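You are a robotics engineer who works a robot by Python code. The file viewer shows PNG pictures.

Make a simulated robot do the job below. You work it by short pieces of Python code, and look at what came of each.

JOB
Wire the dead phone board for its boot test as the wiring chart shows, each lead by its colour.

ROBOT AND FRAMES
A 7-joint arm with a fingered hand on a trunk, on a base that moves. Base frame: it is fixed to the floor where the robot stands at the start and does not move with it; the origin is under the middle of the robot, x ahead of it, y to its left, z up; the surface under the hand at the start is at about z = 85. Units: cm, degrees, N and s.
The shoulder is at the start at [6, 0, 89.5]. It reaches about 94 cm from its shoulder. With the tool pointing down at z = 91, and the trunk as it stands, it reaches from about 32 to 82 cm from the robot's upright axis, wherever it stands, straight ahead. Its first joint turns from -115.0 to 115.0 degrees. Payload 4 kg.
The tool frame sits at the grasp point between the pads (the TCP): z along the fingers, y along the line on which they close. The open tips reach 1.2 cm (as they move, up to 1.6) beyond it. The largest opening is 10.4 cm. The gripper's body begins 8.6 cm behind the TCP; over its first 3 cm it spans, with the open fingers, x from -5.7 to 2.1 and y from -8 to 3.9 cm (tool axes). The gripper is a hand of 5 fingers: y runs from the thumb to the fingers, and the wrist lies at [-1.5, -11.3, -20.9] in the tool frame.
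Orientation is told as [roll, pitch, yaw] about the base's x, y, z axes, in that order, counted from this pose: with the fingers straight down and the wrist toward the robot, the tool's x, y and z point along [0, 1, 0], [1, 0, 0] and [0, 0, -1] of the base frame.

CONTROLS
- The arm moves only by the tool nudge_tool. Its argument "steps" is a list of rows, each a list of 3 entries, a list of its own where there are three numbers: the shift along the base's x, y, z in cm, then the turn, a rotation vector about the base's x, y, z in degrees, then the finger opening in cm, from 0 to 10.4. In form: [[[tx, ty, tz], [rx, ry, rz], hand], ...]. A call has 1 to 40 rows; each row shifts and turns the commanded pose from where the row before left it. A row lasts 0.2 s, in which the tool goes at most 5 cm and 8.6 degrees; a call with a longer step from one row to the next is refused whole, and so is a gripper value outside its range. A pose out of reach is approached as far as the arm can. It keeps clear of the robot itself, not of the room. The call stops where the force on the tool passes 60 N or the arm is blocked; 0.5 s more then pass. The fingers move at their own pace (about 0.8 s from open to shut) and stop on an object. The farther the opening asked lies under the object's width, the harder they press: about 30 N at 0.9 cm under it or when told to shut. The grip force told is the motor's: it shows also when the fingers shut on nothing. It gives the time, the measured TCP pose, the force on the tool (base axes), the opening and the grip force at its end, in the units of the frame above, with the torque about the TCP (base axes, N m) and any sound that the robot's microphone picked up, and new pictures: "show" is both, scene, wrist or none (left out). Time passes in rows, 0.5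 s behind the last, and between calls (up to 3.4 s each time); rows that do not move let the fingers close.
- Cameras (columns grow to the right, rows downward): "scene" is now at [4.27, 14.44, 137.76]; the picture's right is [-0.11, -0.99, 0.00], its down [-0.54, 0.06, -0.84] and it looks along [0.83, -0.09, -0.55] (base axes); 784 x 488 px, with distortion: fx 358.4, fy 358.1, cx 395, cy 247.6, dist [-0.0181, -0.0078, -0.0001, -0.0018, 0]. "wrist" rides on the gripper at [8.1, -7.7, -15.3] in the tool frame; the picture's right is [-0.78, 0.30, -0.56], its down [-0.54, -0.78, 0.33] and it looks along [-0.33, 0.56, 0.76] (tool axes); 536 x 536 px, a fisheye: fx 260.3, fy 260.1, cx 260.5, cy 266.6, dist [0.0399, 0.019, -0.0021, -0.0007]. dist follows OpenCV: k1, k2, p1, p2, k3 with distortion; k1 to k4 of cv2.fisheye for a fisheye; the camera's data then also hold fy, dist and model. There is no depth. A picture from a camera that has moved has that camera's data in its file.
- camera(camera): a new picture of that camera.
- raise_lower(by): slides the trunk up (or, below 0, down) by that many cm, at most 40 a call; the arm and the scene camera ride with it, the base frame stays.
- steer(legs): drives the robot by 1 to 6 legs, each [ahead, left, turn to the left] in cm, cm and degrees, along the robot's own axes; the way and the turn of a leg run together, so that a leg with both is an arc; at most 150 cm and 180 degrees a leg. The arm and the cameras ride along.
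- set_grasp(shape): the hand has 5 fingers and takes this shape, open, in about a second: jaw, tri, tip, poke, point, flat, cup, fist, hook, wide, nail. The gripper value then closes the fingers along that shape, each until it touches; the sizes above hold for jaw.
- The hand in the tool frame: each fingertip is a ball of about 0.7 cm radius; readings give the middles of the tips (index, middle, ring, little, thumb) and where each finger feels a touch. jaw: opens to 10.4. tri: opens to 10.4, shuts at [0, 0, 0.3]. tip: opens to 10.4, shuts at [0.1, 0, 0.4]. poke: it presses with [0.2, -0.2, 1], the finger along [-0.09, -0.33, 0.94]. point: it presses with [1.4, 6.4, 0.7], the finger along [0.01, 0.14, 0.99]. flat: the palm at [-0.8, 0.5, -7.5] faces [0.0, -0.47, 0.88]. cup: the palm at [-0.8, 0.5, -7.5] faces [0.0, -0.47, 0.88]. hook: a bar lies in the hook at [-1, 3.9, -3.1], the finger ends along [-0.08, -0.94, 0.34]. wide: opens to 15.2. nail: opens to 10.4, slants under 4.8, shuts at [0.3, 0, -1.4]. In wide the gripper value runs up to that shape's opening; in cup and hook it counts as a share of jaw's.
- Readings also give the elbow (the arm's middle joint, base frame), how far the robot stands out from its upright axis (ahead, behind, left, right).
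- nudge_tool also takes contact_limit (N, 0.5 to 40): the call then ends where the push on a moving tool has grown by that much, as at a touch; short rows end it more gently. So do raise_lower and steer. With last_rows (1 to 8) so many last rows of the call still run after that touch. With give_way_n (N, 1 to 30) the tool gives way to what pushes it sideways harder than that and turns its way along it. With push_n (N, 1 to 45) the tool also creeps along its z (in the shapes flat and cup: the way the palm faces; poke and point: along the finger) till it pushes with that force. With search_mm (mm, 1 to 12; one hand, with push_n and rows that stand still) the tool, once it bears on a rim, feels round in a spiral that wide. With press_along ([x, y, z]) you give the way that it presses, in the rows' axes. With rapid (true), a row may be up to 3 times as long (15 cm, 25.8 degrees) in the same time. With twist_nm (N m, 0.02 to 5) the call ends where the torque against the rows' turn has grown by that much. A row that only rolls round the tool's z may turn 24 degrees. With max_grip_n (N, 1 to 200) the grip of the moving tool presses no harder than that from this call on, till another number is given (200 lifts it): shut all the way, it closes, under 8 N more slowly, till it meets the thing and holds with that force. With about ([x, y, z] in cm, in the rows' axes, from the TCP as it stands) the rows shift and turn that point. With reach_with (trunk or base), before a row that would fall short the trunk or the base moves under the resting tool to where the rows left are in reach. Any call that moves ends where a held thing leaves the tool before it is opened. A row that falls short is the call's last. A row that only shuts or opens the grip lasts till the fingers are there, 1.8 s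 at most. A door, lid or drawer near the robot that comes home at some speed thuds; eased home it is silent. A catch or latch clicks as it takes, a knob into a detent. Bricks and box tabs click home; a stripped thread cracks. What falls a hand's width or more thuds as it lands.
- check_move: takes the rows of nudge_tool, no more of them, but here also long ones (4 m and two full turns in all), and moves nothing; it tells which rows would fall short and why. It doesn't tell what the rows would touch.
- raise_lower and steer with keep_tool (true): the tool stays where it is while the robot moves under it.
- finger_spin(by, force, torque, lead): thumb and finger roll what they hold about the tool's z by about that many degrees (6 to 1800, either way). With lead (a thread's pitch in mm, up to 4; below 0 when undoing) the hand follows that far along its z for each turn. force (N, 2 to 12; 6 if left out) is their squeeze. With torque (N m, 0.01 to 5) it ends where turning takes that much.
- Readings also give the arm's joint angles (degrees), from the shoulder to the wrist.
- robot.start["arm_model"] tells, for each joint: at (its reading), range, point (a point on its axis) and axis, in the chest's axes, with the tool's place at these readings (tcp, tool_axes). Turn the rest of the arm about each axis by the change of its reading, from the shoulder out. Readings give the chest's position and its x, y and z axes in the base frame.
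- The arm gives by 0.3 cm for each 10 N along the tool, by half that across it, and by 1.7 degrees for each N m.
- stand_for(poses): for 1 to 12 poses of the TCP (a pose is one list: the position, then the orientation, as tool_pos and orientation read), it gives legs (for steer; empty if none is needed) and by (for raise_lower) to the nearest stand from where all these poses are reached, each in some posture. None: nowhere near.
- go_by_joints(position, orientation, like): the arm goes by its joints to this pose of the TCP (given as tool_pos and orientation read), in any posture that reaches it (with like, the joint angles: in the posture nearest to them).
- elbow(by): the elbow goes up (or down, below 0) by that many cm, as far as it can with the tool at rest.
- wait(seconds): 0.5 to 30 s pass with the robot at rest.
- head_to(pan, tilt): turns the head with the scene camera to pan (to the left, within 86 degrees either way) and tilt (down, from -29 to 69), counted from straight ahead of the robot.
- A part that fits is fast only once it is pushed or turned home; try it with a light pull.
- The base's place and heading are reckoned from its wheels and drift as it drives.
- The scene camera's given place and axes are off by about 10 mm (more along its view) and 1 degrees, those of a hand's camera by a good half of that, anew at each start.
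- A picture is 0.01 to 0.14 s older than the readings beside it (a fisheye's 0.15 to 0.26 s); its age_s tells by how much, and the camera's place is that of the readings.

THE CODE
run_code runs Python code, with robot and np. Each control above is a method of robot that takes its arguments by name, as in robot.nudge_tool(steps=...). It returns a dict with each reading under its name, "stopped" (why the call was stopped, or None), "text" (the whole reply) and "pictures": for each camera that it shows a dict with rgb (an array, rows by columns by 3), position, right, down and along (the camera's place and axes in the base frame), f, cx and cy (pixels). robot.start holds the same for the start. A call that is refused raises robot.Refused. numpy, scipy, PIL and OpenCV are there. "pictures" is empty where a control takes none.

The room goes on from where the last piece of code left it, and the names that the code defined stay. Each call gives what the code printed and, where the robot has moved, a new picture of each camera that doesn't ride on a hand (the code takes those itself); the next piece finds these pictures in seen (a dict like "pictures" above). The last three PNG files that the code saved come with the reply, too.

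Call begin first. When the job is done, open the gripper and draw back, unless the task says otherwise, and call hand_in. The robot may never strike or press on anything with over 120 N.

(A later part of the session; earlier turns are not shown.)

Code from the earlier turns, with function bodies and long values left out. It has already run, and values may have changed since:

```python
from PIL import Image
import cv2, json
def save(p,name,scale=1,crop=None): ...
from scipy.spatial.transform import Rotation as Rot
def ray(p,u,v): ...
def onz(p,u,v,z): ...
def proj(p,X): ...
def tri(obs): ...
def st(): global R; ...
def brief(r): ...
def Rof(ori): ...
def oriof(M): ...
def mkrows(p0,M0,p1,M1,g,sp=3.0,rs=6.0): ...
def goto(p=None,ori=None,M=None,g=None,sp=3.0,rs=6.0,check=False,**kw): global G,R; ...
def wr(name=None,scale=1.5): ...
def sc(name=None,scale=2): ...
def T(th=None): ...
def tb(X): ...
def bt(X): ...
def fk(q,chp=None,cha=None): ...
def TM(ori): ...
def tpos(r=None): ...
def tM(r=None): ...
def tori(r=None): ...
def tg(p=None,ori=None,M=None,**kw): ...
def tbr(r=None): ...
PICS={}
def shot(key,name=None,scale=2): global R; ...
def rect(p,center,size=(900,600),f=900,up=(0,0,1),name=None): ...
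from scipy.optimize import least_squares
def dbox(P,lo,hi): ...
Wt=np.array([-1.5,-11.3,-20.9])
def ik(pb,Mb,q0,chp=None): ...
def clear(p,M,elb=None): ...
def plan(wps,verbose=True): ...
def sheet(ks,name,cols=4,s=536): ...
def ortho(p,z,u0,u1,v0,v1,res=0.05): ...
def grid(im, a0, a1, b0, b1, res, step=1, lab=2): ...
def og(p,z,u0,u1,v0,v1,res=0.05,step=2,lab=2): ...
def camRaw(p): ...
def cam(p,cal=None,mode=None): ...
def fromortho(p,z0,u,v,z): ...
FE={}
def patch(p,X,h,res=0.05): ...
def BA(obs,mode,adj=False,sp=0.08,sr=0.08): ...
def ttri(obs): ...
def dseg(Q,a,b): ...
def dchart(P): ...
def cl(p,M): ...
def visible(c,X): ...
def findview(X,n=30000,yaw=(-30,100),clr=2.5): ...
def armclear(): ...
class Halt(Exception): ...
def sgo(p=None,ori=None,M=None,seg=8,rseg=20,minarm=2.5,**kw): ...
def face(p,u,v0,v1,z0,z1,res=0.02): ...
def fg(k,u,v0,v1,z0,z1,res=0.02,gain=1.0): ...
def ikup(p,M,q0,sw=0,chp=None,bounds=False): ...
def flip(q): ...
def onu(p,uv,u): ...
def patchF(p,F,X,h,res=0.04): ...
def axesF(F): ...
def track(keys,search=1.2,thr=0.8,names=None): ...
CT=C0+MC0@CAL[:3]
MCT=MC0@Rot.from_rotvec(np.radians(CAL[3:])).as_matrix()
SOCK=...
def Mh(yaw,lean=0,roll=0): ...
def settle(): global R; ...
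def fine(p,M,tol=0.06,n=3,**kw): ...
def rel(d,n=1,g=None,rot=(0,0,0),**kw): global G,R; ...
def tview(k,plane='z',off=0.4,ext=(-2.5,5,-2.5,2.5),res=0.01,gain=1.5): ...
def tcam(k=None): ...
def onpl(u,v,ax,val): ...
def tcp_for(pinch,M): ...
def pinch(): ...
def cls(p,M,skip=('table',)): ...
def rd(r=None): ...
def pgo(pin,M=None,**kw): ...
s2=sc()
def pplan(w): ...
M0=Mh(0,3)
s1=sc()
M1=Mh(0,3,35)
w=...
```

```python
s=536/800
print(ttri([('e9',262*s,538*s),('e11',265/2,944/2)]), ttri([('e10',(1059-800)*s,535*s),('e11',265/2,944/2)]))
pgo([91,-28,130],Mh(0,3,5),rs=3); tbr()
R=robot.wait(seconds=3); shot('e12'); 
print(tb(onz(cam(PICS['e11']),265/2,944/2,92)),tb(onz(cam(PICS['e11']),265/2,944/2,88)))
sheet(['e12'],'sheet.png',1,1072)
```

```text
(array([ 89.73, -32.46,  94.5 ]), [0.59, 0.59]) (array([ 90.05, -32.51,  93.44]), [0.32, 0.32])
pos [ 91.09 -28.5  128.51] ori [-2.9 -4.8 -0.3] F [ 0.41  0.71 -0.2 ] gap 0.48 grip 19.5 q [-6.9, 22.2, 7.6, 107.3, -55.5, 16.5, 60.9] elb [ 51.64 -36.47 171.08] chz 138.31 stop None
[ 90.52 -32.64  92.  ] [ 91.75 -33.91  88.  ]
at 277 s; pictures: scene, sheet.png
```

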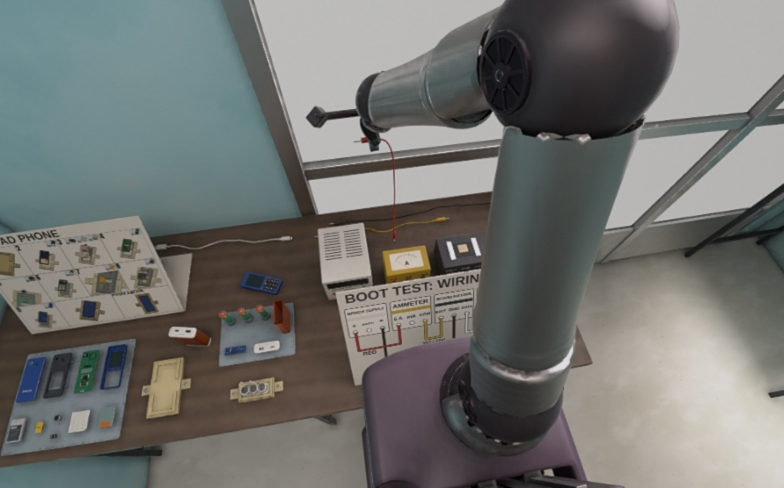

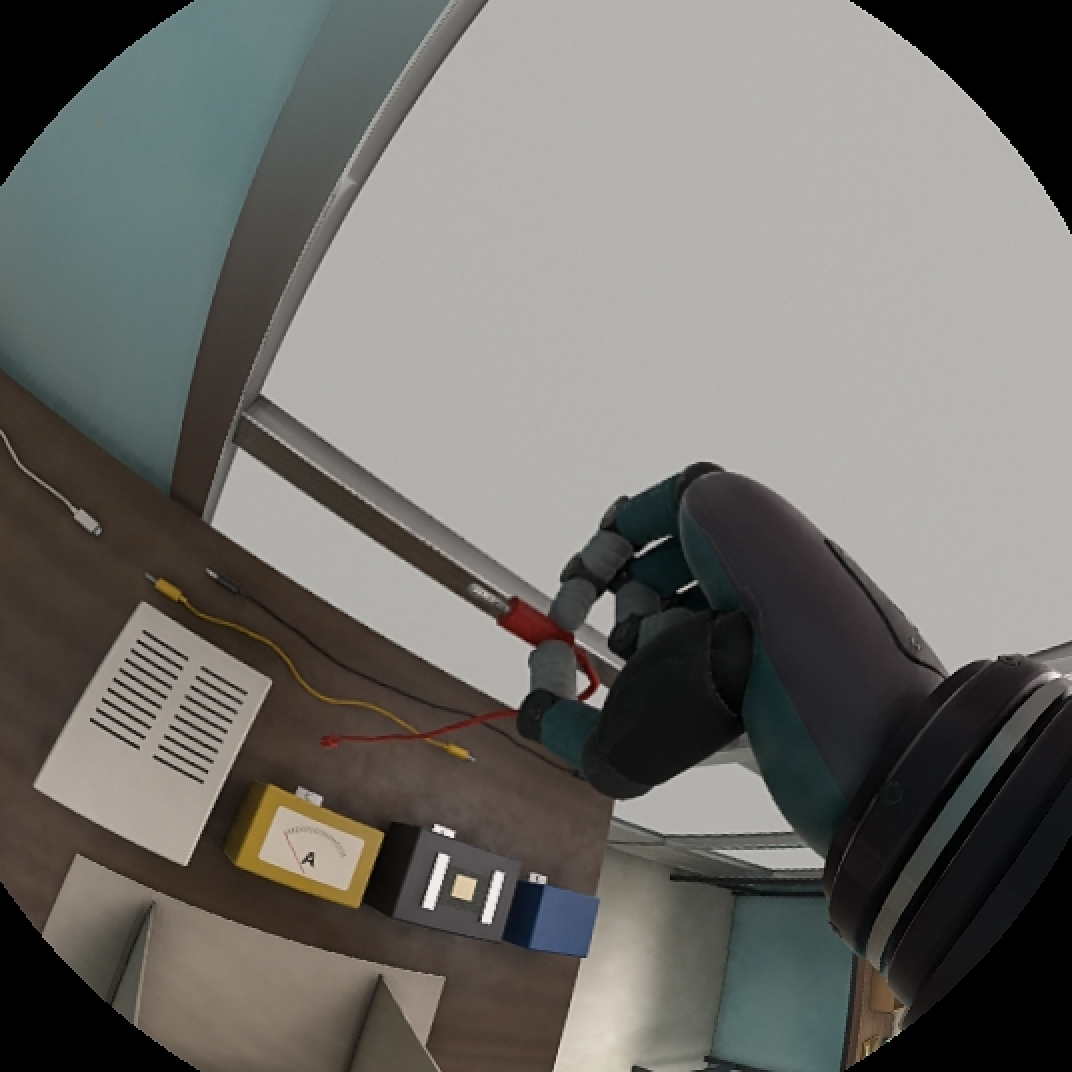

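```python
M=Mh(0,3,5)
pgo([91.5,-27,127],M,sp=0.6); shot('e13'); tbr()
pgo([91.5,-33,124],M,sp=0.6); shot('e14'); tbr()
pgo([91.5,-40,118],M,sp=0.8); shot('e15'); tbr()
sheet(['e13','e14','e15'],'sheet.png',3,640)
```

```text
pos [ 91.59 -27.31 125.54] ori [-3.1 -4.8  0.2] F [-0.15 -0.16 -0.3 ] gap 0.4 grip 19.9 q [-14.0, 26.4, 0.5, 106.9, -62.8, 13.1, 70.6] elb [ 53.42 -34.02 169.78] chz 138.3 stop None
pos [ 91.67 -33.43 122.72] ori [-3.1 -5.2  0.2] F [ 0.81  0.29 -0.2 ] gap 0.4 grip 20.6 q [-21.3, 29.9, -18.6, 110.0, -69.6, -1.6, 76.9] elb [ 54.68 -31.79 168.52] chz 138.3 stop None
pos [ 91.73 -40.19 116.67] ori [-3.1 -5.1  0.1] F [ 0.78 -0.54  0.7 ] gap 0.37 grip 20.3 q [-24.8, 43.1, -35.5, 110.3, -55.3, -21.0, 65.2] elb [ 60.22 -28.1  164.08] chz 138.3 stop None
at 287 s; pictures: scene, sheet.png
```

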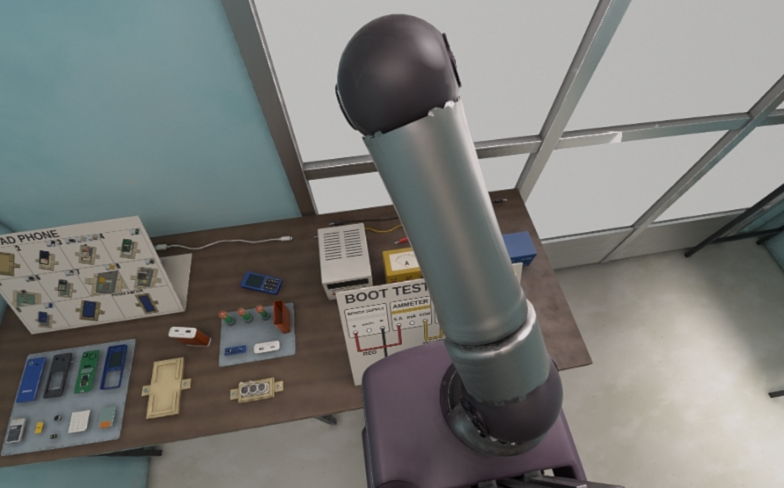

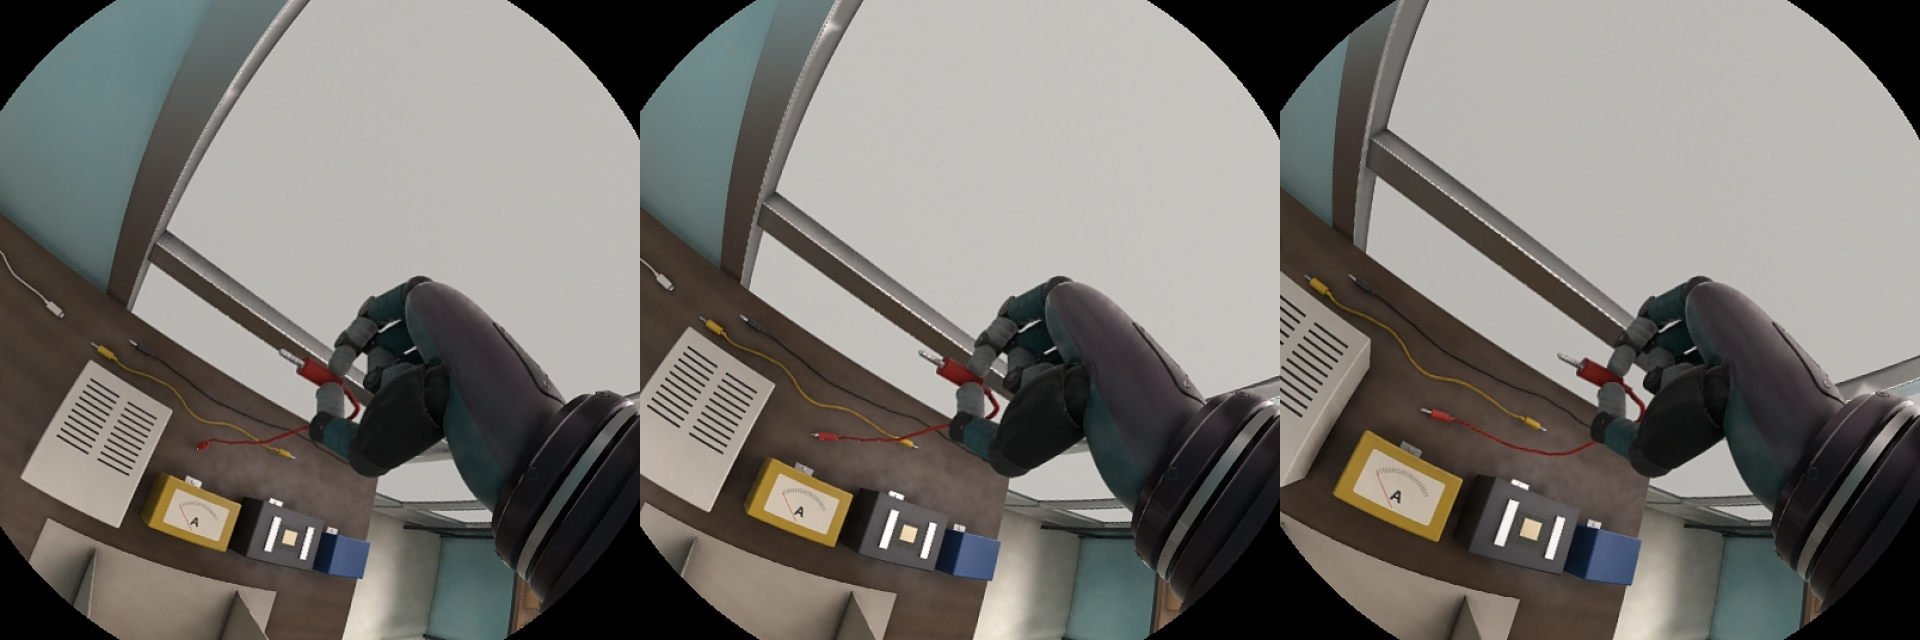

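```python
R=robot.elbow(by=5); tbr()
w=[([88,-44,108],Mh(-10,3,15)),([82,-42,103],Mh(-50,5,10)),([76,-36,101],Mh(-90,8,0)),([72,-30.5,98],Mh(-90,8,-10)),([72,-30.5,88.7],Mh(-90,5,-12)),([74.3,-30.5,88.7],Mh(-90,5,-12))]
res=pplan(w)
for i in range(3):
    pgo(*w[i],sp=1.0,rs=3); tbr(); print(armclear())
shot('e16','w1.png'); rd()
Image.fromarray(np.hstack([tview(k,off=-1.4,ext=(-2.5,5,-2,2)) for k in('e15','e16')])).save('t.png')
```

```text
pos [ 91.76 -40.16 116.7 ] ori [-3.  -5.   0.2] F [-0.04  0.22  0.3 ] gap 0.39 grip 19.9 q [-15.4, 39.6, -23.5, 110.3, -46.7, -15.4, 51.0] elb [ 60.13 -32.06 165.22] chz 138.3 stop None
[ 88.3  -44.43 106.62] [ -3. -15. -10.] clear (9.7, 'chart') ikerr 0.0 q [-27.  64. -36. 117.  -7. -44.  39.]
[ 81.83 -42.46 101.6 ] [ -5. -10. -50.] clear (6.4, 'chart') ikerr 0.0 q [-55.  80. -47. 112.  38.  -1.  52.]
[ 75.5  -36.    99.61] [ -8.   0. -90.] clear (5.2, 'chart') ikerr 0.0 q [-62.  85. -54. 101.  43.  45.  82.]
[ 71.5  -30.26  96.63] [ -8.  10. -90.] clear (2.2, 'chart') ikerr 0.0 q [-64.  80. -45. 106.  51.  39.  79.]
[ 71.57 -30.21  87.31] [ -5.  12. -90.] clear (0.2, 'chart') ikerr 0.0 q [-59.  91. -37.  98.  58.  30.  79.]
[ 73.87 -30.21  87.31] [ -5.  12. -90.] clear (0.3, 'amm') ikerr 0.0 q [-58.  92. -39.  94.  56.  33.  80.]
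pos [ 88.38 -44.36 106.91] ori [ -3.1 -15.3 -10. ] F [ 0.51 -0.04 -0.1 ] gap 0.37 grip 20.1 q [-27.1, 64.1, -37.0, 117.2, -7.3, -44.0, 39.7] elb [ 66.81 -23.5  153.72] chz 138.24 stop None
(12.2, 'chart')
pos [ 81.9  -42.38 101.53] ori [ -5.1  -9.9 -50. ] F [ 0.19 -0.06 -0.4 ] gap 0.38 grip 20.2 q [-55.0, 79.7, -47.0, 112.4, 43.1, -1.2, 46.4] elb [ 58.57  -9.61 144.56] chz 138.26 stop None
(8.0, 'chart')
pos [ 75.59 -36.18  99.62] ori [ -8.1   0.3 -89.8] F [ 0.26 -0.91  0.6 ] gap 0.33 grip 19.9 q [-63.6, 87.1, -56.3, 101.9, 47.7, 46.8, 77.8] elb [ 54.24  -6.51 139.81] chz 138.28 stop None
(9.7, 'chart')
  pinch [ 76.14 -36.25 100.95] F [ 0.18  0.33 -0.47] gap 0.33 grip 20.5 tips [0.46, 0.85, -1.38] [0.4, -1.16, -1.5] touch [[0.19, 0.42, -1.07], None, None, None, [0.35, -0.72, -0.93]] | None
at 302 s; pictures: scene, w1.png, t.png
```

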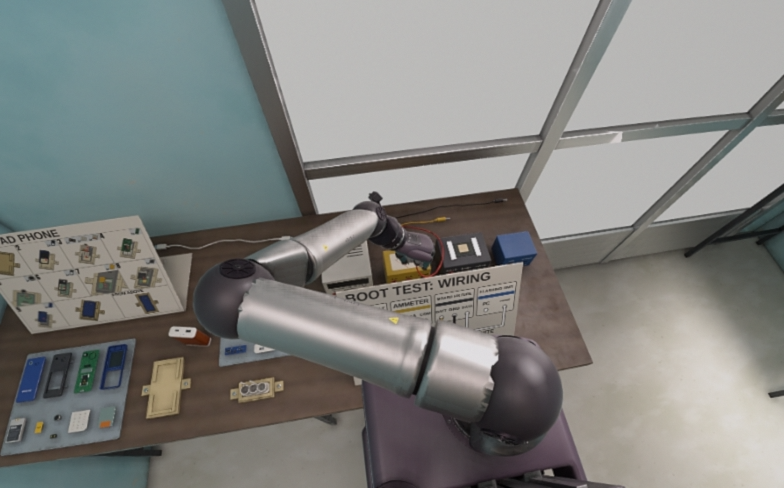

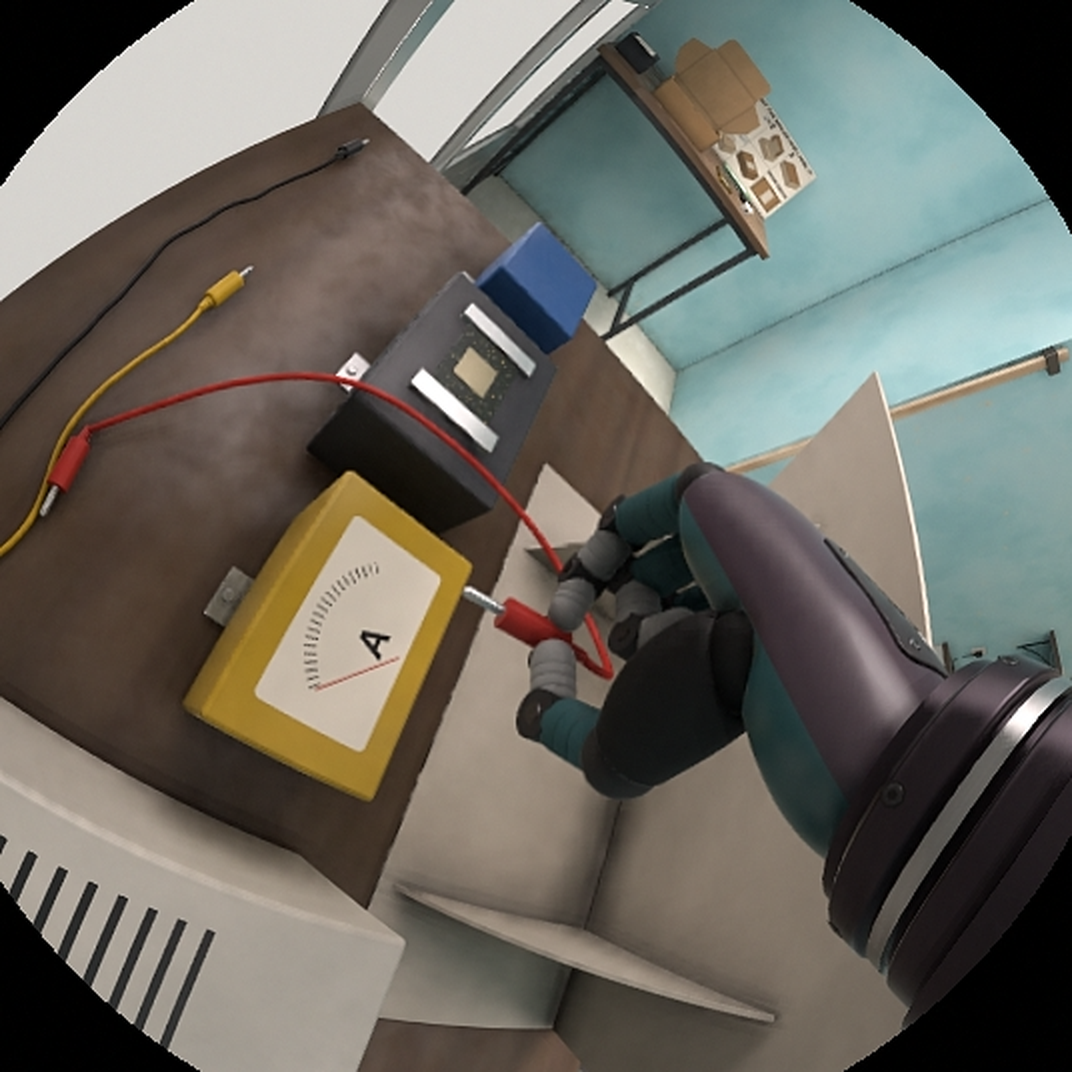

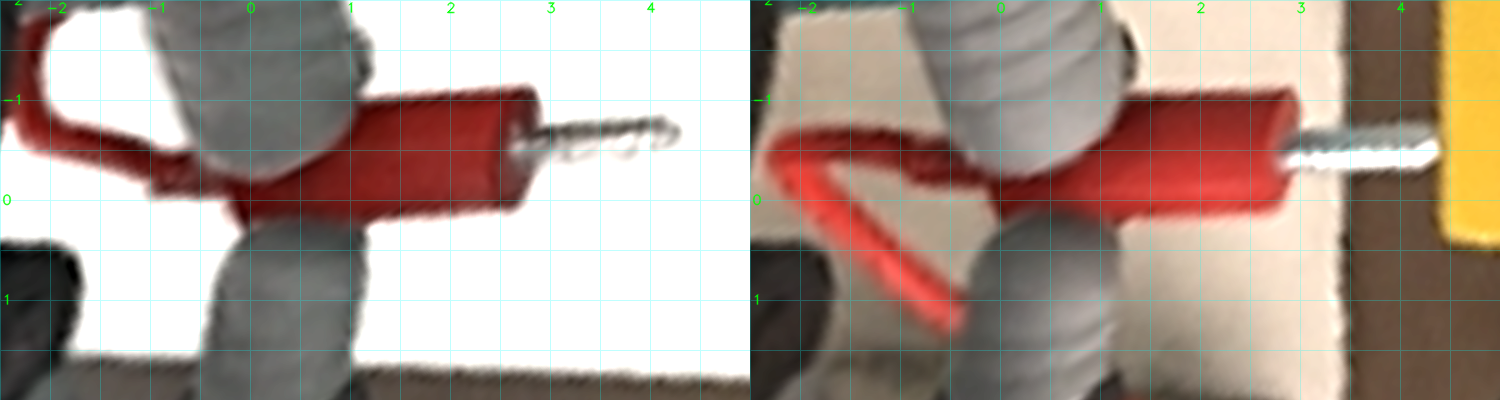

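```python
rel([0,0,0],1,max_grip_n=9)
M=Mh(-90,7,0)
print(cls(tcp_for([80.3,-34.8,93.9],M),M))
pgo([80.3,-34.8,95.3],M,sp=1.5,contact_limit=3); rd()
rel([0,0,-1.8],12,contact_limit=2); rd()
rel([0,0,0],4,push_n=3,max_grip_n=2); rd()
rel([0,0,0],3,g=1.7); rd()
shot('e17','w1.png'); rd()
Image.fromarray(np.hstack([tview('e17',off=-1.3,ext=(-2.5,5,-2,2),gain=1),og(cam(PICS['e17']),93.73,78,86,-38.8,-30.8,0.02,1,1)])).save('t.png')
```

```text
{'amm': 0.0}
  pinch [ 80.28 -34.46  95.44] F [-0.44  0.65 -0.7 ] gap 0.46 grip 9.0 tips [0.43, 0.8, -1.42] [0.35, -1.2, -1.56] touch [[0.37, 0.33, -1.06], None, None, None, [0.14, -0.74, -0.81]] | None 
  pinch [ 80.22 -34.45  94.39] F [-0.1 -0.7  0.7] gap 0.5 grip 9.2 tips [0.43, 0.8, -1.42] [0.35, -1.2, -1.56] touch [[0.23, 0.31, -1.04], None, None, None, [0.24, -0.65, -0.86]] | stopped in row 9: the force on the tool changed by as much as was asked; the commanded pose now lies on the row's line, as far along as the tool got 
  pinch [ 80.2  -34.53  94.33] F [-0.24 -0.29  1.79] gap 0.52 grip 1.8 tips [0.43, 0.8, -1.42] [0.31, -1.33, -1.58] touch [[0.32, 0.3, -1.12], None, None, None, [0.42, -0.62, -1.2]] | None 
  pinch [ 80.16 -34.57  94.35] F [ 0.07 -0.03  0.99] gap 1.82 grip 0.1 tips [0.26, 1.64, -1.38] [0.32, -1.69, -1.55] touch None | None 
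  pinch [ 80.16 -34.57  94.35] F [-0.19 -0.04  0.17] gap 1.82 grip 0.0 tips [0.26, 1.64, -1.38] [0.32, -1.69, -1.55] touch None | None
at 313 s; pictures: scene, w1.png, t.png
```

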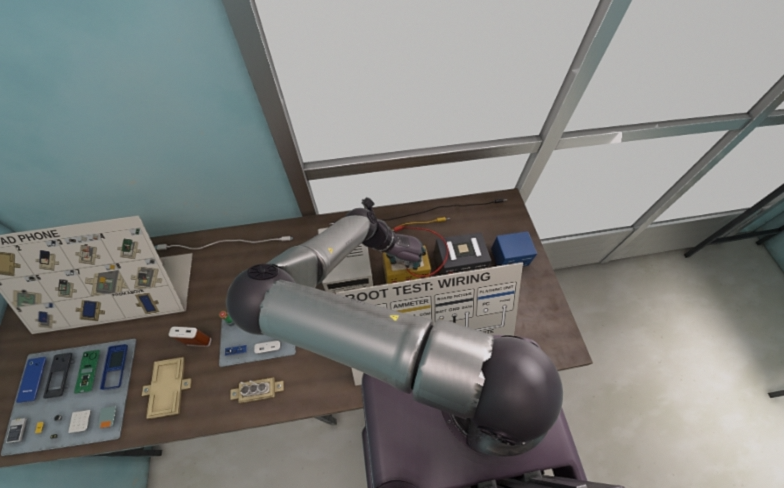

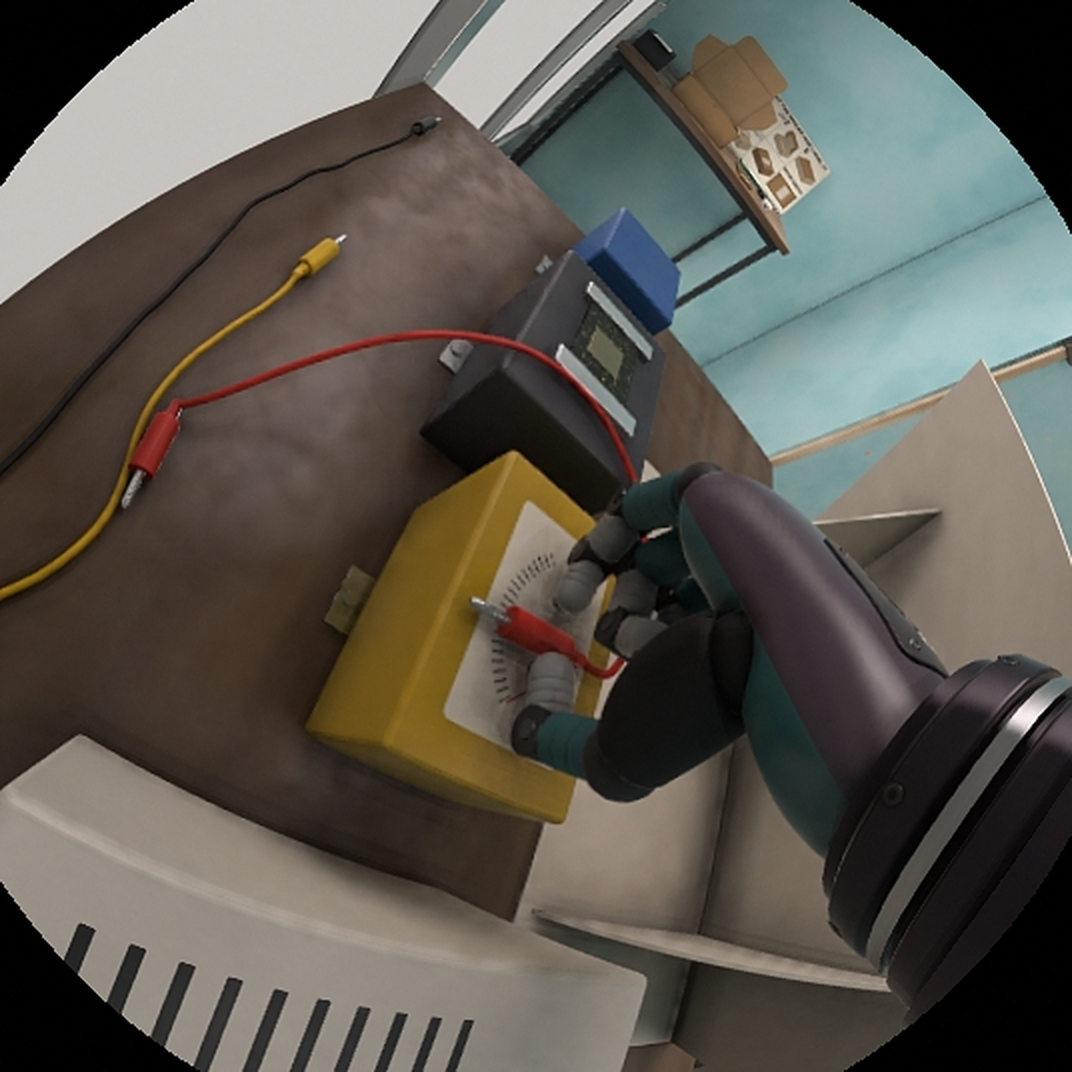

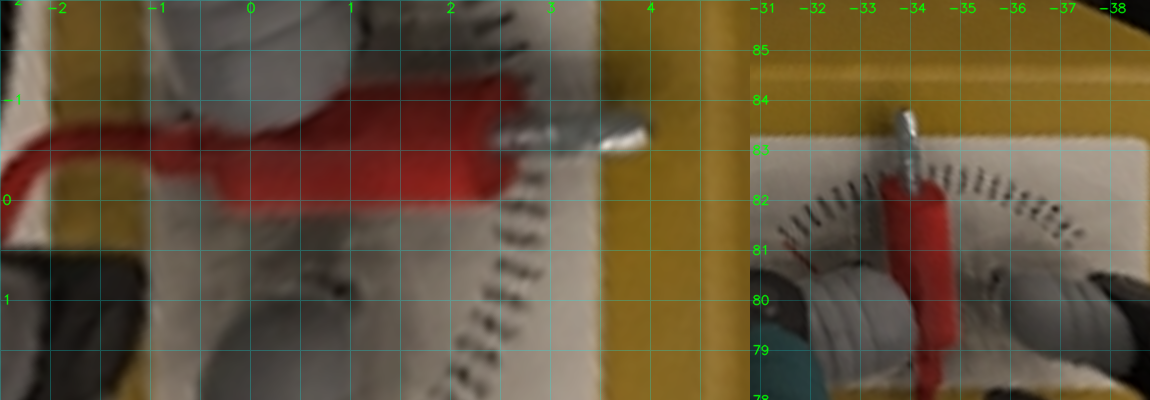

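```python
PIN=np.array([0.33,-0.1,-1.45])
M=Mh(-84,7,0)
tg(tcp_for([80.4,-34.3,94.4],M),M=M,sp=.5,rs=3); rd()
def grab(f=8):
    rel([0,0,-1.2],12,contact_limit=2.5); rd()
    rel([0,0,0],2,push_n=4)
    rel([0,0,0],7,g=0,push_n=4,max_grip_n=5); rd()
    rel([0,0,0],2,push_n=4,max_grip_n=f); rd()
grab(); shot('e18')
rel([0,0,1.6],3); shot('e19'); rd()
Image.fromarray(np.vstack([np.hstack([tview(k,off=-1.3,ext=(-2.5,5,-2,2),gain=1.2) for k in('e18','e19')]),np.hstack([og(cam(PICS['e18']),93.73,78,86,-41.8,-26.8,0.01,1,1)])])).save('t.png')
```

```text
pinch [ 80.41 -34.25  94.41] F [ 0.47  0.18 -0.3 ] gap 1.82 grip 0.1 tips [0.26, 1.64, -1.38] [0.32, -1.69, -1.55] touch None | None 
  pinch [ 80.54 -34.24  93.95] F [ 0.11 -0.34  0.7 ] gap 1.76 grip 0.0 tips [0.26, 1.64, -1.38] [0.32, -1.69, -1.55] touch [[0.69, 1.11, -0.7], None, None, None, None] | stopped in row 6: the force on the tool changed by as much as was asked; the commanded pose now lies on the row's line, as far along as the tool got 
  pinch [ 80.39 -34.38  93.93] F [-0.   -0.98  3.85] gap 0.87 grip 5.1 tips [0.42, 1.02, -1.38] [0.3, -1.2, -1.51] touch [[0.49, 1.0, -1.01], None, None, None, [0.41, -0.79, -1.43]] | None 
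  pinch [ 80.39 -34.41  93.95] F [ 0.03 -1.11  3.93] gap 0.76 grip 7.9 tips [0.42, 1.02, -1.38] [0.32, -1.21, -1.57] touch [[0.37, 0.96, -0.95], None, None, None, [0.41, -0.71, -1.33]] | None 
  pinch [ 80.54 -34.31  95.44] F [ 0.07 -0.53 -0.15] gap 0.71 grip 7.8 tips [0.42, 1.02, -1.38] [0.32, -1.21, -1.57] touch [[0.31, 0.48, -1.3], None, None, None, [0.41, -0.61, -1.4]] | None
at 321 s; pictures: scene, t.png
```

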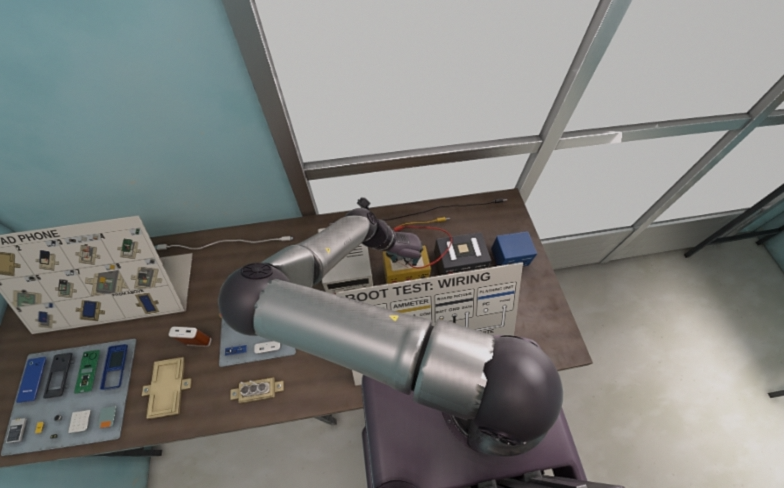

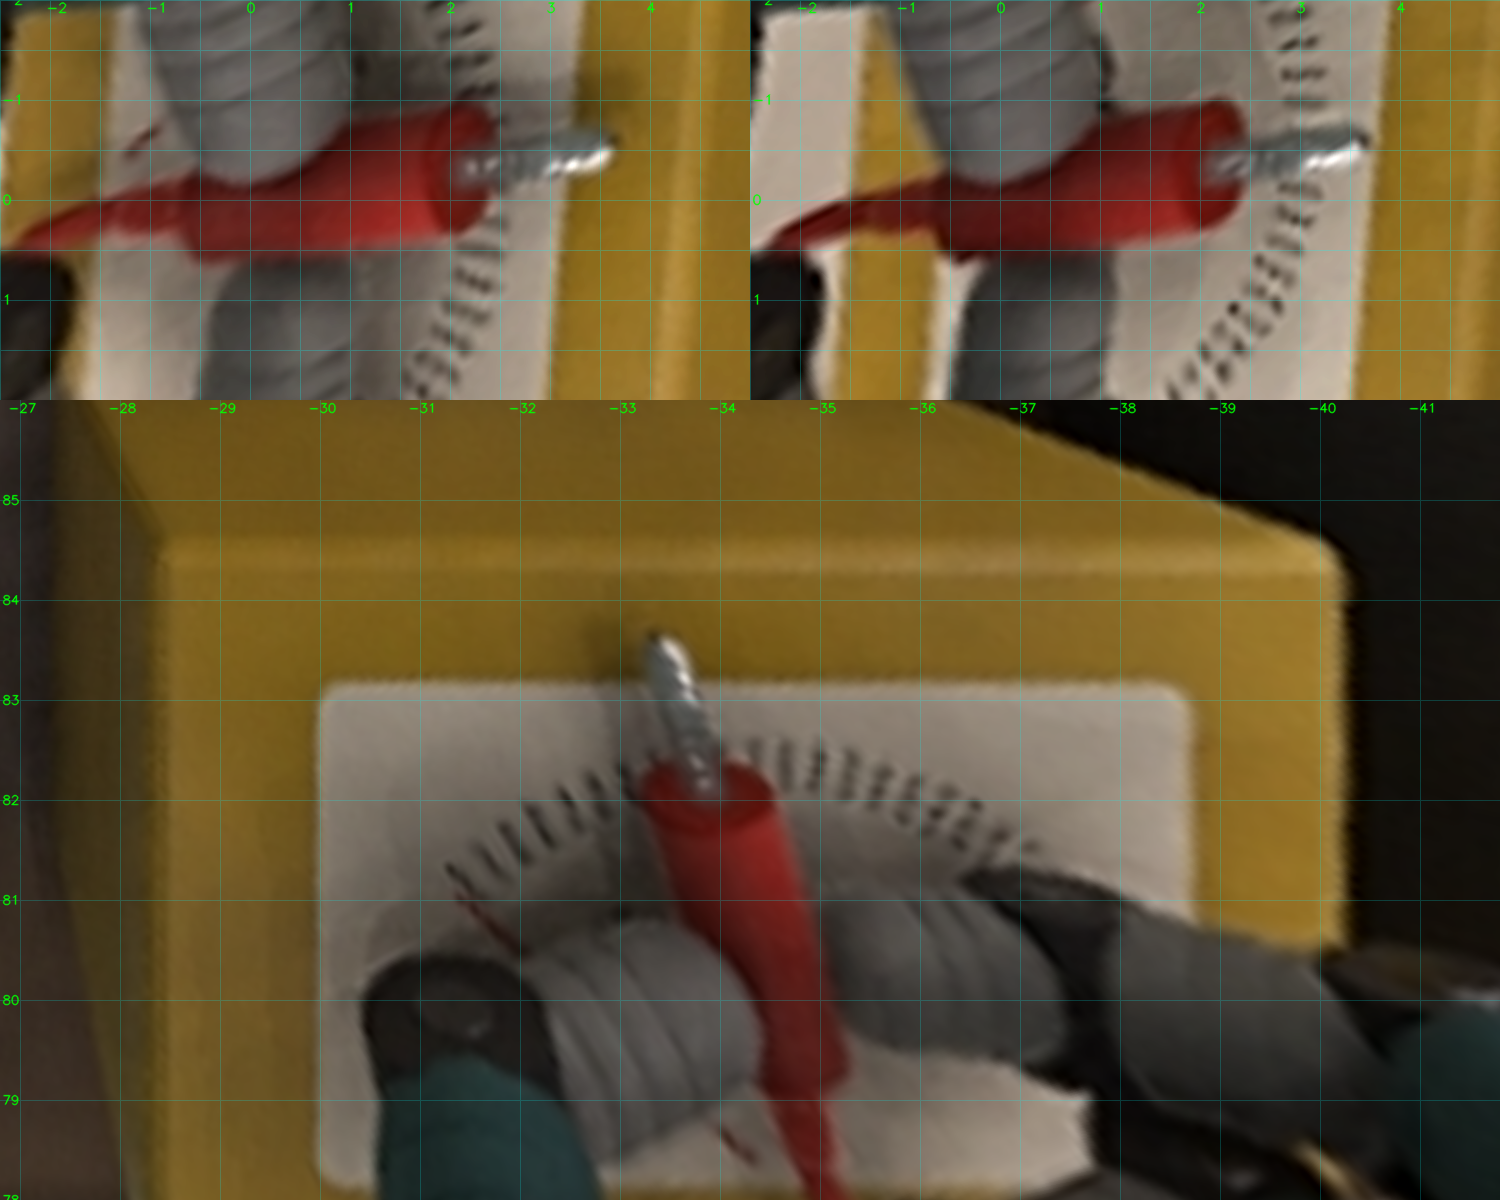

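```python
def w2t(k,X):
    p=cam(PICS[k]); Mc=np.stack([p['right'],p['down'],p['along']],1); return CT+MCT@(Mc.T@(bt(X)-p['position']))
def aimM(dirT,roll=0,d=(1,0,0)):
    d=np.array(d,float); d/=np.linalg.norm(d)
    Mb=Mh(np.degrees(np.arctan2(d[1],d[0]))-90,0,0)
    a=Mb@dirT; ax=np.cross(a,d); s=np.linalg.norm(ax)
    Rm=Rot.from_rotvec(ax/max(s,1e-9)*np.arctan2(s,a@d)).as_matrix()
    return Rot.from_rotvec(-d*np.radians(roll)).as_matrix()@Rm@Mb
tipT=w2t('e18',[83.6,-33.42,93.73]); rearT=w2t('e18',[79.4,-34.7,93.73]); dirT=(tipT-rearT)/np.linalg.norm(tipT-rearT)
print(tipT,dirT,rearT)
S=np.array(SOCK['A5'])
for roll in (0,-10,-15,-20):
    M=aimM(dirT,roll); print(roll,oriof(M),cls(S-[.4,0,0]-M@tipT,M),cls(S+[1.55,0,0]-M@tipT,M),'wrist',S-M@tipT+M@Wt)
M=aimM(dirT,-12)
plan([(S+[-.5,-1,8]-M@tipT,M),(S+[-.5,0,0]-M@tipT,M),(S+[1.55,0,0]-M@tipT,M)]);
```

```text
[ 3.67 -0.61 -1.48] [ 0.97 -0.19 -0.12] [-0.61  0.25 -0.96]
0 [  -6.85   -0.68 -101.24] {'sup': 1.2, 'amm': 1.6, 'chart': 3.6} {'sup': 0.7, 'amm': 0.5} wrist [ 75.78 -19.28 108.47]
-10 [  -8.82    9.13 -101.39] {'sup': 1.9, 'amm': 1.7} {'sup': 1.6, 'amm': 0.6} wrist [ 75.78 -22.89 110.12]
-15 [  -9.83   14.03 -101.59] {'sup': 2.4, 'amm': 1.8} {'sup': 2.1, 'amm': 0.4} wrist [ 75.78 -24.78 110.71]
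-20 [ -10.89   18.93 -101.89] {'sup': 2.8, 'amm': 1.8} {'sup': 2.3, 'amm': 0.2} wrist [ 75.78 -26.72 111.13]
[ 72.04 -31.2   95.72] [  -9.   11. -101.] clear (2.2, 'amm') ikerr 0.0 q [-61.  84. -48. 103.  56.  47.  82.]
[ 72.04 -30.2   87.72] [  -9.   11. -101.] clear (1.8, 'amm') ikerr 0.0 q [-59.  94. -43.  93.  60.  44.  86.]
[ 74.09 -30.2   87.72] [  -9.   11. -101.] clear (0.5, 'amm') ikerr 0.0 q [-57.  95. -45.  89.  58.  47.  87.]
at 321 s; pictures: none, as the robot has not moved
```

```python
def tip(): return tpos()+tM()@tipT
def tgo(t,M,**kw): return sgo(np.array(t)-M@tipT,M=M,**kw)
def ri():
    print('  tip-S',tip()-S,'F',tb(R.get('mean force',R['wrist_force'])),'gap',R['finger_gap'],'grip',R['gripper_force'],'touch',R.get('touch'),'|',R['stopped'],[ (k,v) for k,v in R.items() if 'sound' in k or 'heard' in k])
tgo(S+[-.7,-1,7.5],M,sp=1.5,rs=4,seg=20,rseg=30,contact_limit=3); ri()
tgo(S+[-.7,0,0.0],M,sp=1.5,contact_limit=3); shot('e20','w1.png'); ri(); tbr()
tg(S+[-.4,0,0]-M@tipT,M=M,sp=.5); settle(); ri()
Image.fromarray(np.hstack([tview(k,off=-1.3,ext=(-2.5,5,-2,2),gain=1.2) for k in('e19','e20')])).save('t.png')
```

```text
tip-S [-0.81 -0.88  7.57] F [ 0.07  0.6  -0.6 ] gap 0.75 grip 8.1 touch [[0.2, 0.44, -1.2], None, None, None, [0.39, -0.63, -1.4]] | None []
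pos [ 71.87 -30.27  87.6 ] ori [  -8.9   11.  -101.3] F [ 0.23  0.45 -0.5 ] gap 0.75 grip 7.8 q [-58.6, 93.1, -42.1, 94.2, 58.8, 42.9, 86.1] elb [ 57.    -7.85 136.05] chz 138.07 stop None
time_s: 328.6
tool_pos: [77.45, -9.15, 87.6]
orientation: [-8.9, 11.0, -85.2]
wrist_force: [0.1, 0.5, -0.5]
torque: [-0.02, -0.04, -0.03]
finger_gap: 0.75
gripper_force: 7.8
shape: nail
fingertips: [[0.42, 1.02, -1.38], [-0.74, -0.25, -5.87], [-2.43, -0.33, -6.51], [-3.73, -0.49, -7.0], [0.32, -1.14, -1.43]]
touch: [[0.28, 0.55, -1.3], -, -, -, [0.42, -0.7, -1.48]]
joint angles: [-58.6, 93.1, -42.
Traceback (most recent call last):
  File "code50", line 7, in <module>
    tgo(S+[-.7,0,0.0],M,sp=1.5,contact_limit=3); shot('e20','w1.png'); ri(); tbr()
    ~~~^^^^^^^^^^^^^^^^^^^^^^^^^^^^^^^^^^^^^^^^
  File "code50", line 3, in tgo
    def tgo(t,M,**kw): return sgo(np.array(t)-M@tipT,M=M,**kw)
                              ~~~^^^^^^^^^^^^^^^^^^^^^^^^^^^^^
  File "code21", line 15, in sgo
    tbr(); print(R['text'][:400]); raise Halt(f'err {err:.1f} rot {re:.1f} arm {armclear()}')
                                   ^^^^^^^^^^^^^^^^^^^^^^^^^^^^^^^^^^^^^^^^^^^^^^^^^^^^^^^^^^
Halt: err 0.1 rot 0.3 arm (2.1, 'chart')
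at 329 s; pictures: scene
```

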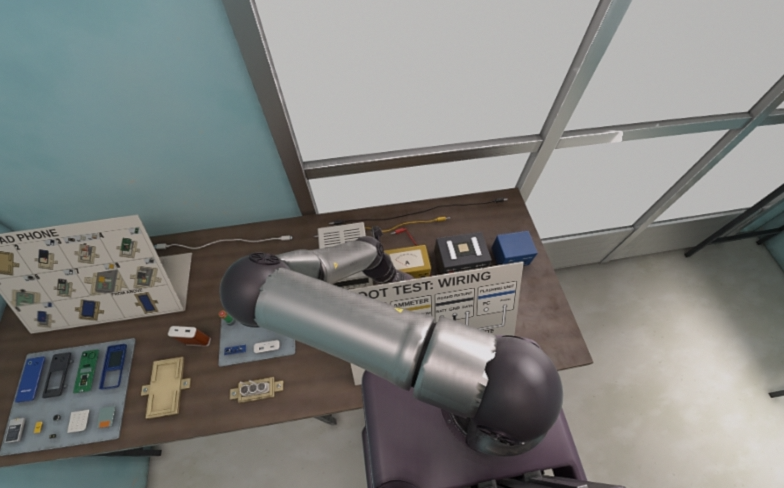

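```python
R=robot.elbow(by=6); tbr(); print(armclear())
settle(); tg(S+[-.4,0,0]-M@tipT,M=M,sp=.5); shot('e20','w1.png'); ri()
Image.fromarray(np.hstack([tview(k,off=-1.3,ext=(-2.5,5,-2,2),gain=1.2) for k in('e19','e20')])).save('t.png')
```

```text
pos [ 71.87 -30.31  87.65] ori [  -8.9   11.  -101.3] F [-0.78 -0.19 -0.2 ] gap 0.76 grip 8.2 q [-45.1, 85.7, -26.3, 92.7, 28.7, 31.3, 105.6] elb [ 63.49 -13.11 141.86] chz 139.2 stop None
(3.6, 'chart')
  tip-S [-0.47  0.14 -0.05] F [ 0.31 -0.11  0.32] gap 0.78 grip 7.8 touch [[0.26, 0.42, -1.17], None, None, None, [0.42, -0.7, -1.41]] | None []
at 331 s; pictures: scene, w1.png, t.png
```

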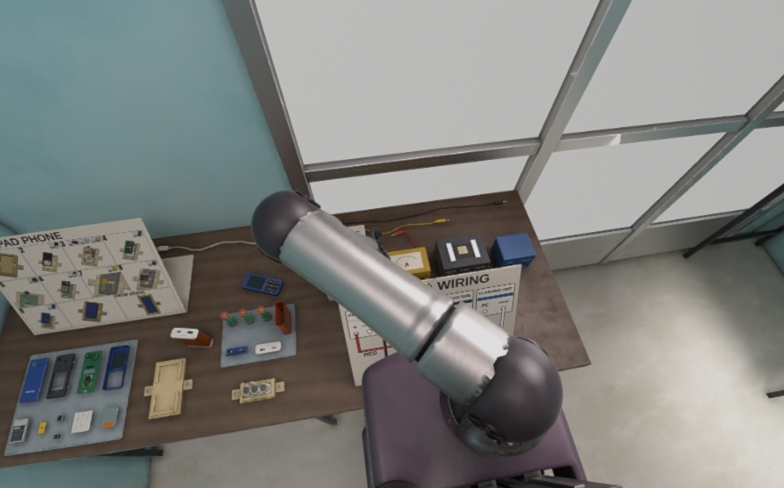

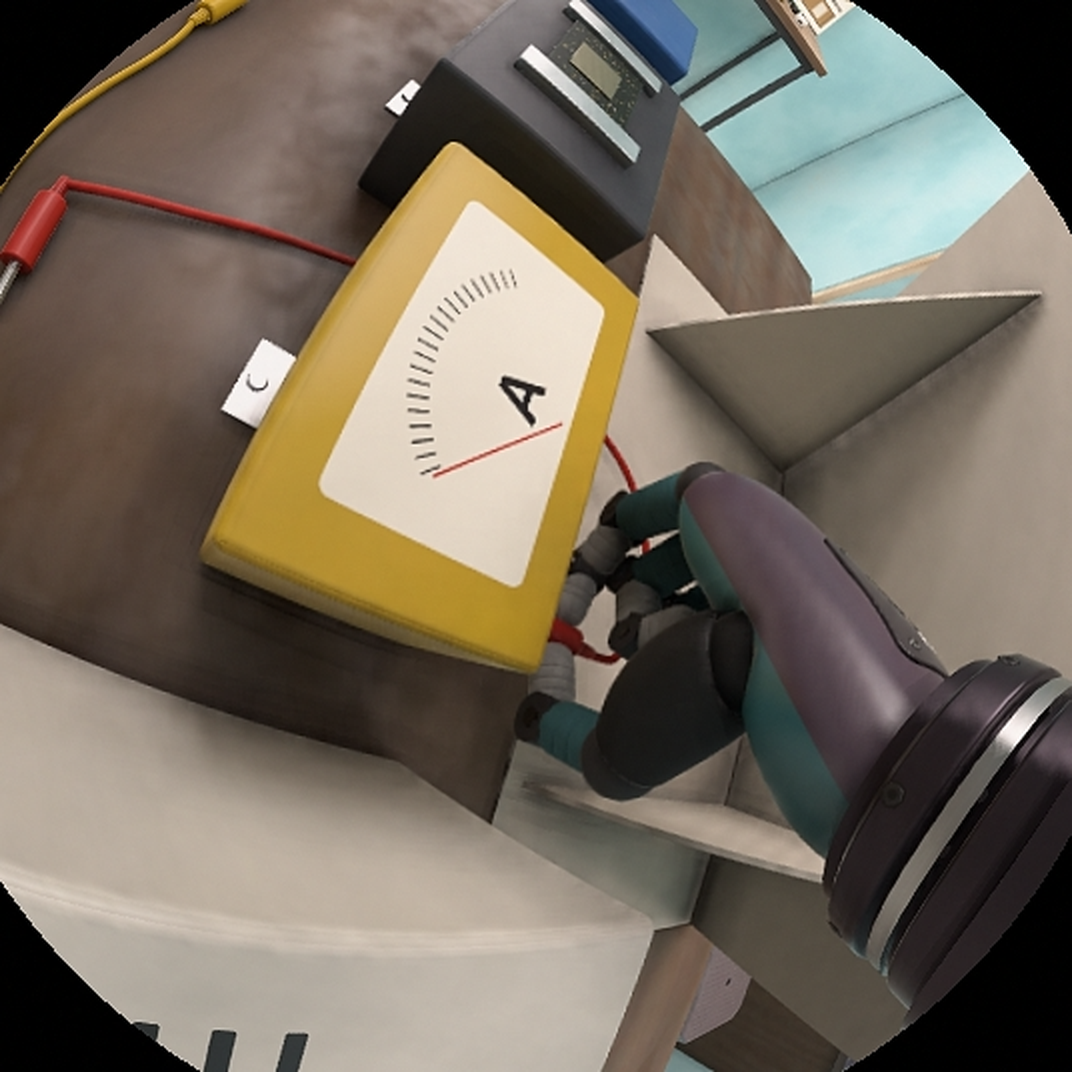

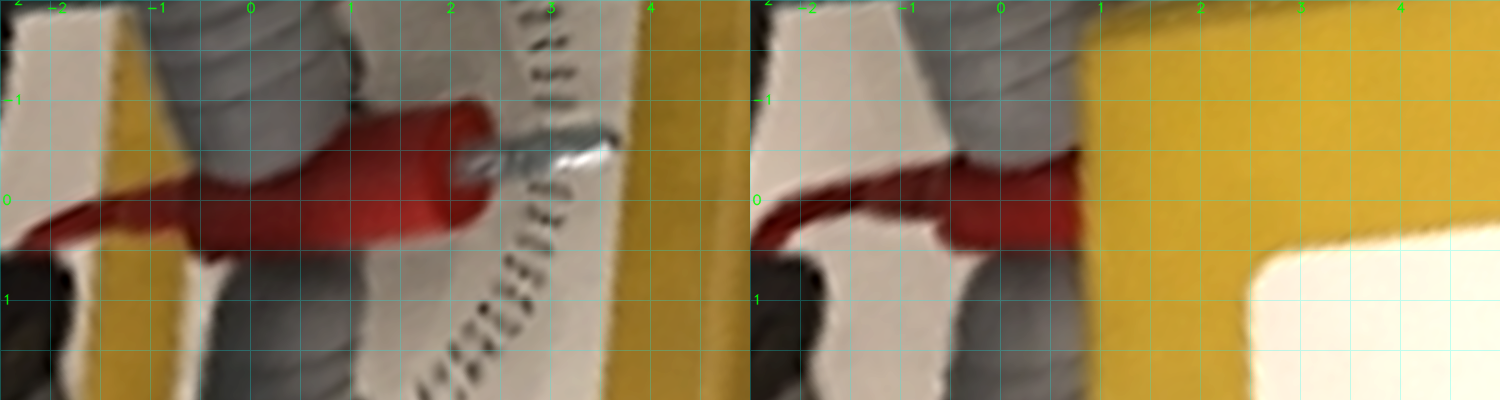

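```python
rel([0,0,5],4); shot('e21'); ri()
Image.fromarray(np.hstack([tview(k,off=-1.3,ext=(-2.5,5,-2,2),gain=1.2) for k in('e19','e21')])).save('t.png')
# camera localisation against the known features
def locate(k,names=None,verbose=True):
    p=PICS[k]; p.pop('adj',None)
    obs=[o for o in track([k],.4,.8) if o[0] not in('redL','redR','yelR') and (names is None or o[0] in names)]
    X=bt(np.array([FE[o[0]]['X'] for o in obs])); uv=np.array([o[2] for o in obs])
    def f(a):
        p['adj']=a; return np.r_[((proj(cam(p),X).reshape(-1,2)-uv)/.25).ravel(),a[:3]/.1,a[3:]/.12]
    s=least_squares(f,np.zeros(6),loss='soft_l1',f_scale=2); p['adj']=s.x
    if verbose: print('  loc',k,len(obs),'adj',tb(s.x[:3]),tb(s.x[3:]),'res',np.median(np.abs(s.fun[:-6])*.25).round(2))
    c=cam(p); Mc=np.stack([c['right'],c['down'],c['along']],1); Mt=Mc@MCT.T; pt=c['position']-Mt@CT
    return tb(pt),T().T@Mt
for k in('e20','e21'):
    pt,Mt=locate(k); print(k,'vision tip-S',pt+Mt@tipT-S,'reading',tb(PICS[k]['tp']+PICS[k]['tM']@tipT)-S)
```

```text
tip-S [-0.47 -0.05  5.1 ] F [-0.39 -0.01 -0.2 ] gap 0.78 grip 8.7 touch [[0.15, 0.45, -1.21], None, None, None, [0.41, -0.7, -1.44]] | None []
  loc e20 8 adj [ 0.03  0.15 -0.01] [ 0.06 -0.01 -0.04] res 0.08
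e20 vision tip-S [-0.4   0.09  0.02] reading [-0.47  0.14 -0.05]
  loc e21 10 adj [-0.    0.08 -0.04] [ 0.08  0.06 -0.02] res 0.07
e21 vision tip-S [-0.44 -0.08  5.05] reading [-0.47 -0.05  5.1 ]
at 333 s; pictures: scene, t.png
```

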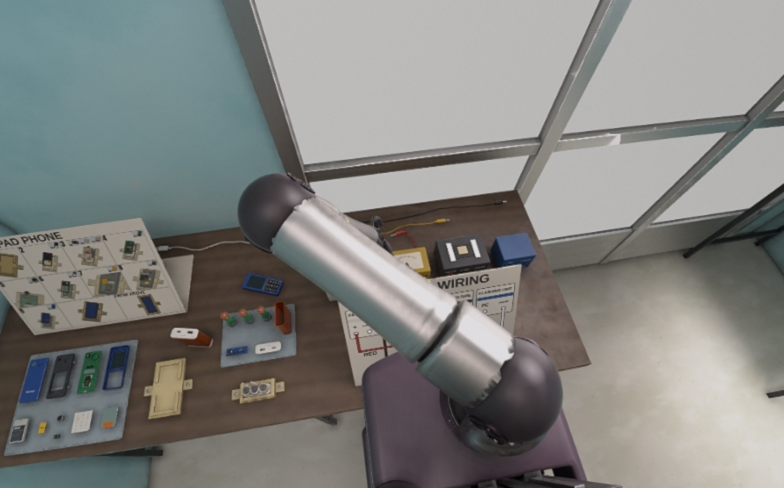

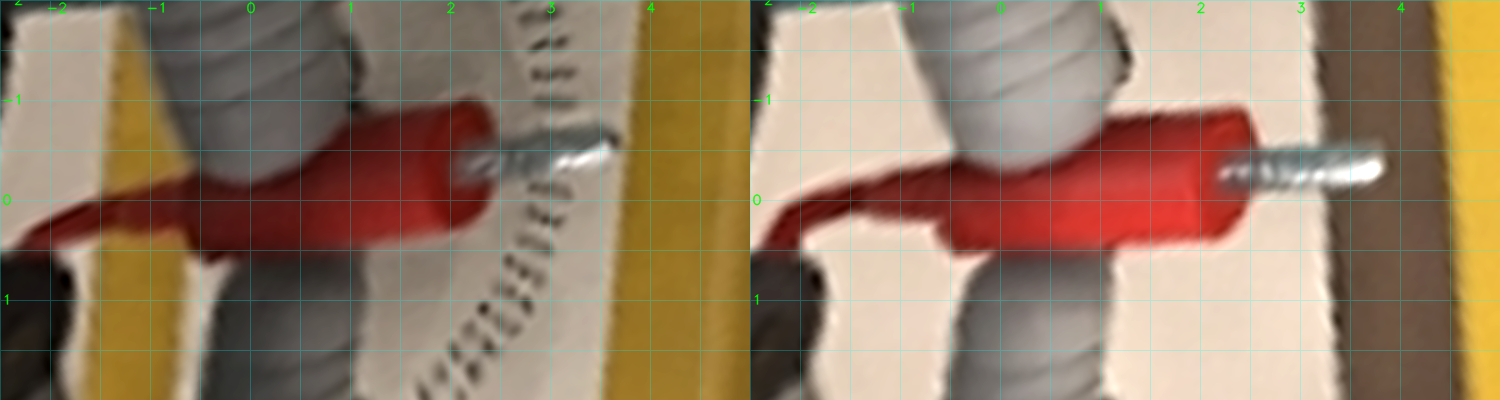

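```python
def unview(x,y,z,off=-1.3):
    P=np.array([x,y,off]); return CT+(P-CT)*(z-CT[2])/(off-CT[2])
tipT=unview(3.79,-0.37,-1.48); rearT=unview(-0.45,-0.02,-0.98); dirT=(tipT-rearT)/np.linalg.norm(tipT-rearT); print(tipT,dirT)
M=aimM(dirT,-12)
tg(S+[-.45,0,0]-M@tipT,M=M,sp=1.2,contact_limit=3); settle(); ri()
tg(S+[-.3,0,0]-M@tipT,M=M,sp=.5); settle(); ri()
rel([0.9,0,0],12,contact_limit=2.5); ri()
rel([0,0,0],2); ri()
```

```text
[ 3.86 -0.46 -1.48] [ 0.99 -0.13 -0.11]
  tip-S [-0.46 -0.07 -0.01] F [-0.13  0.2  -0.48] gap 0.69 grip 8.3 touch [[0.22, 0.55, -1.13], None, None, None, [0.31, -0.71, -1.44]] | None []
  tip-S [-0.33  0.17 -0.09] F [0.05 0.44 0.24] gap 0.69 grip 7.6 touch [[0.19, 0.43, -1.22], None, None, None, [0.25, -0.67, -1.41]] | None []
  tip-S [ 0.52  0.11 -0.12] F [-1.71 -0.86  0.  ] gap 0.68 grip 8.0 touch [[0.21, 0.5, -1.32], None, None, None, [0.29, -0.63, -1.4]] | None []
  tip-S [ 0.55  0.11 -0.12] F [-1.93 -0.26  0.39] gap 0.68 grip 8.0 touch [[0.15, 0.48, -1.3], None, None, None, [0.3, -0.7, -1.38]] | None []
at 341 s; pictures: scene
```

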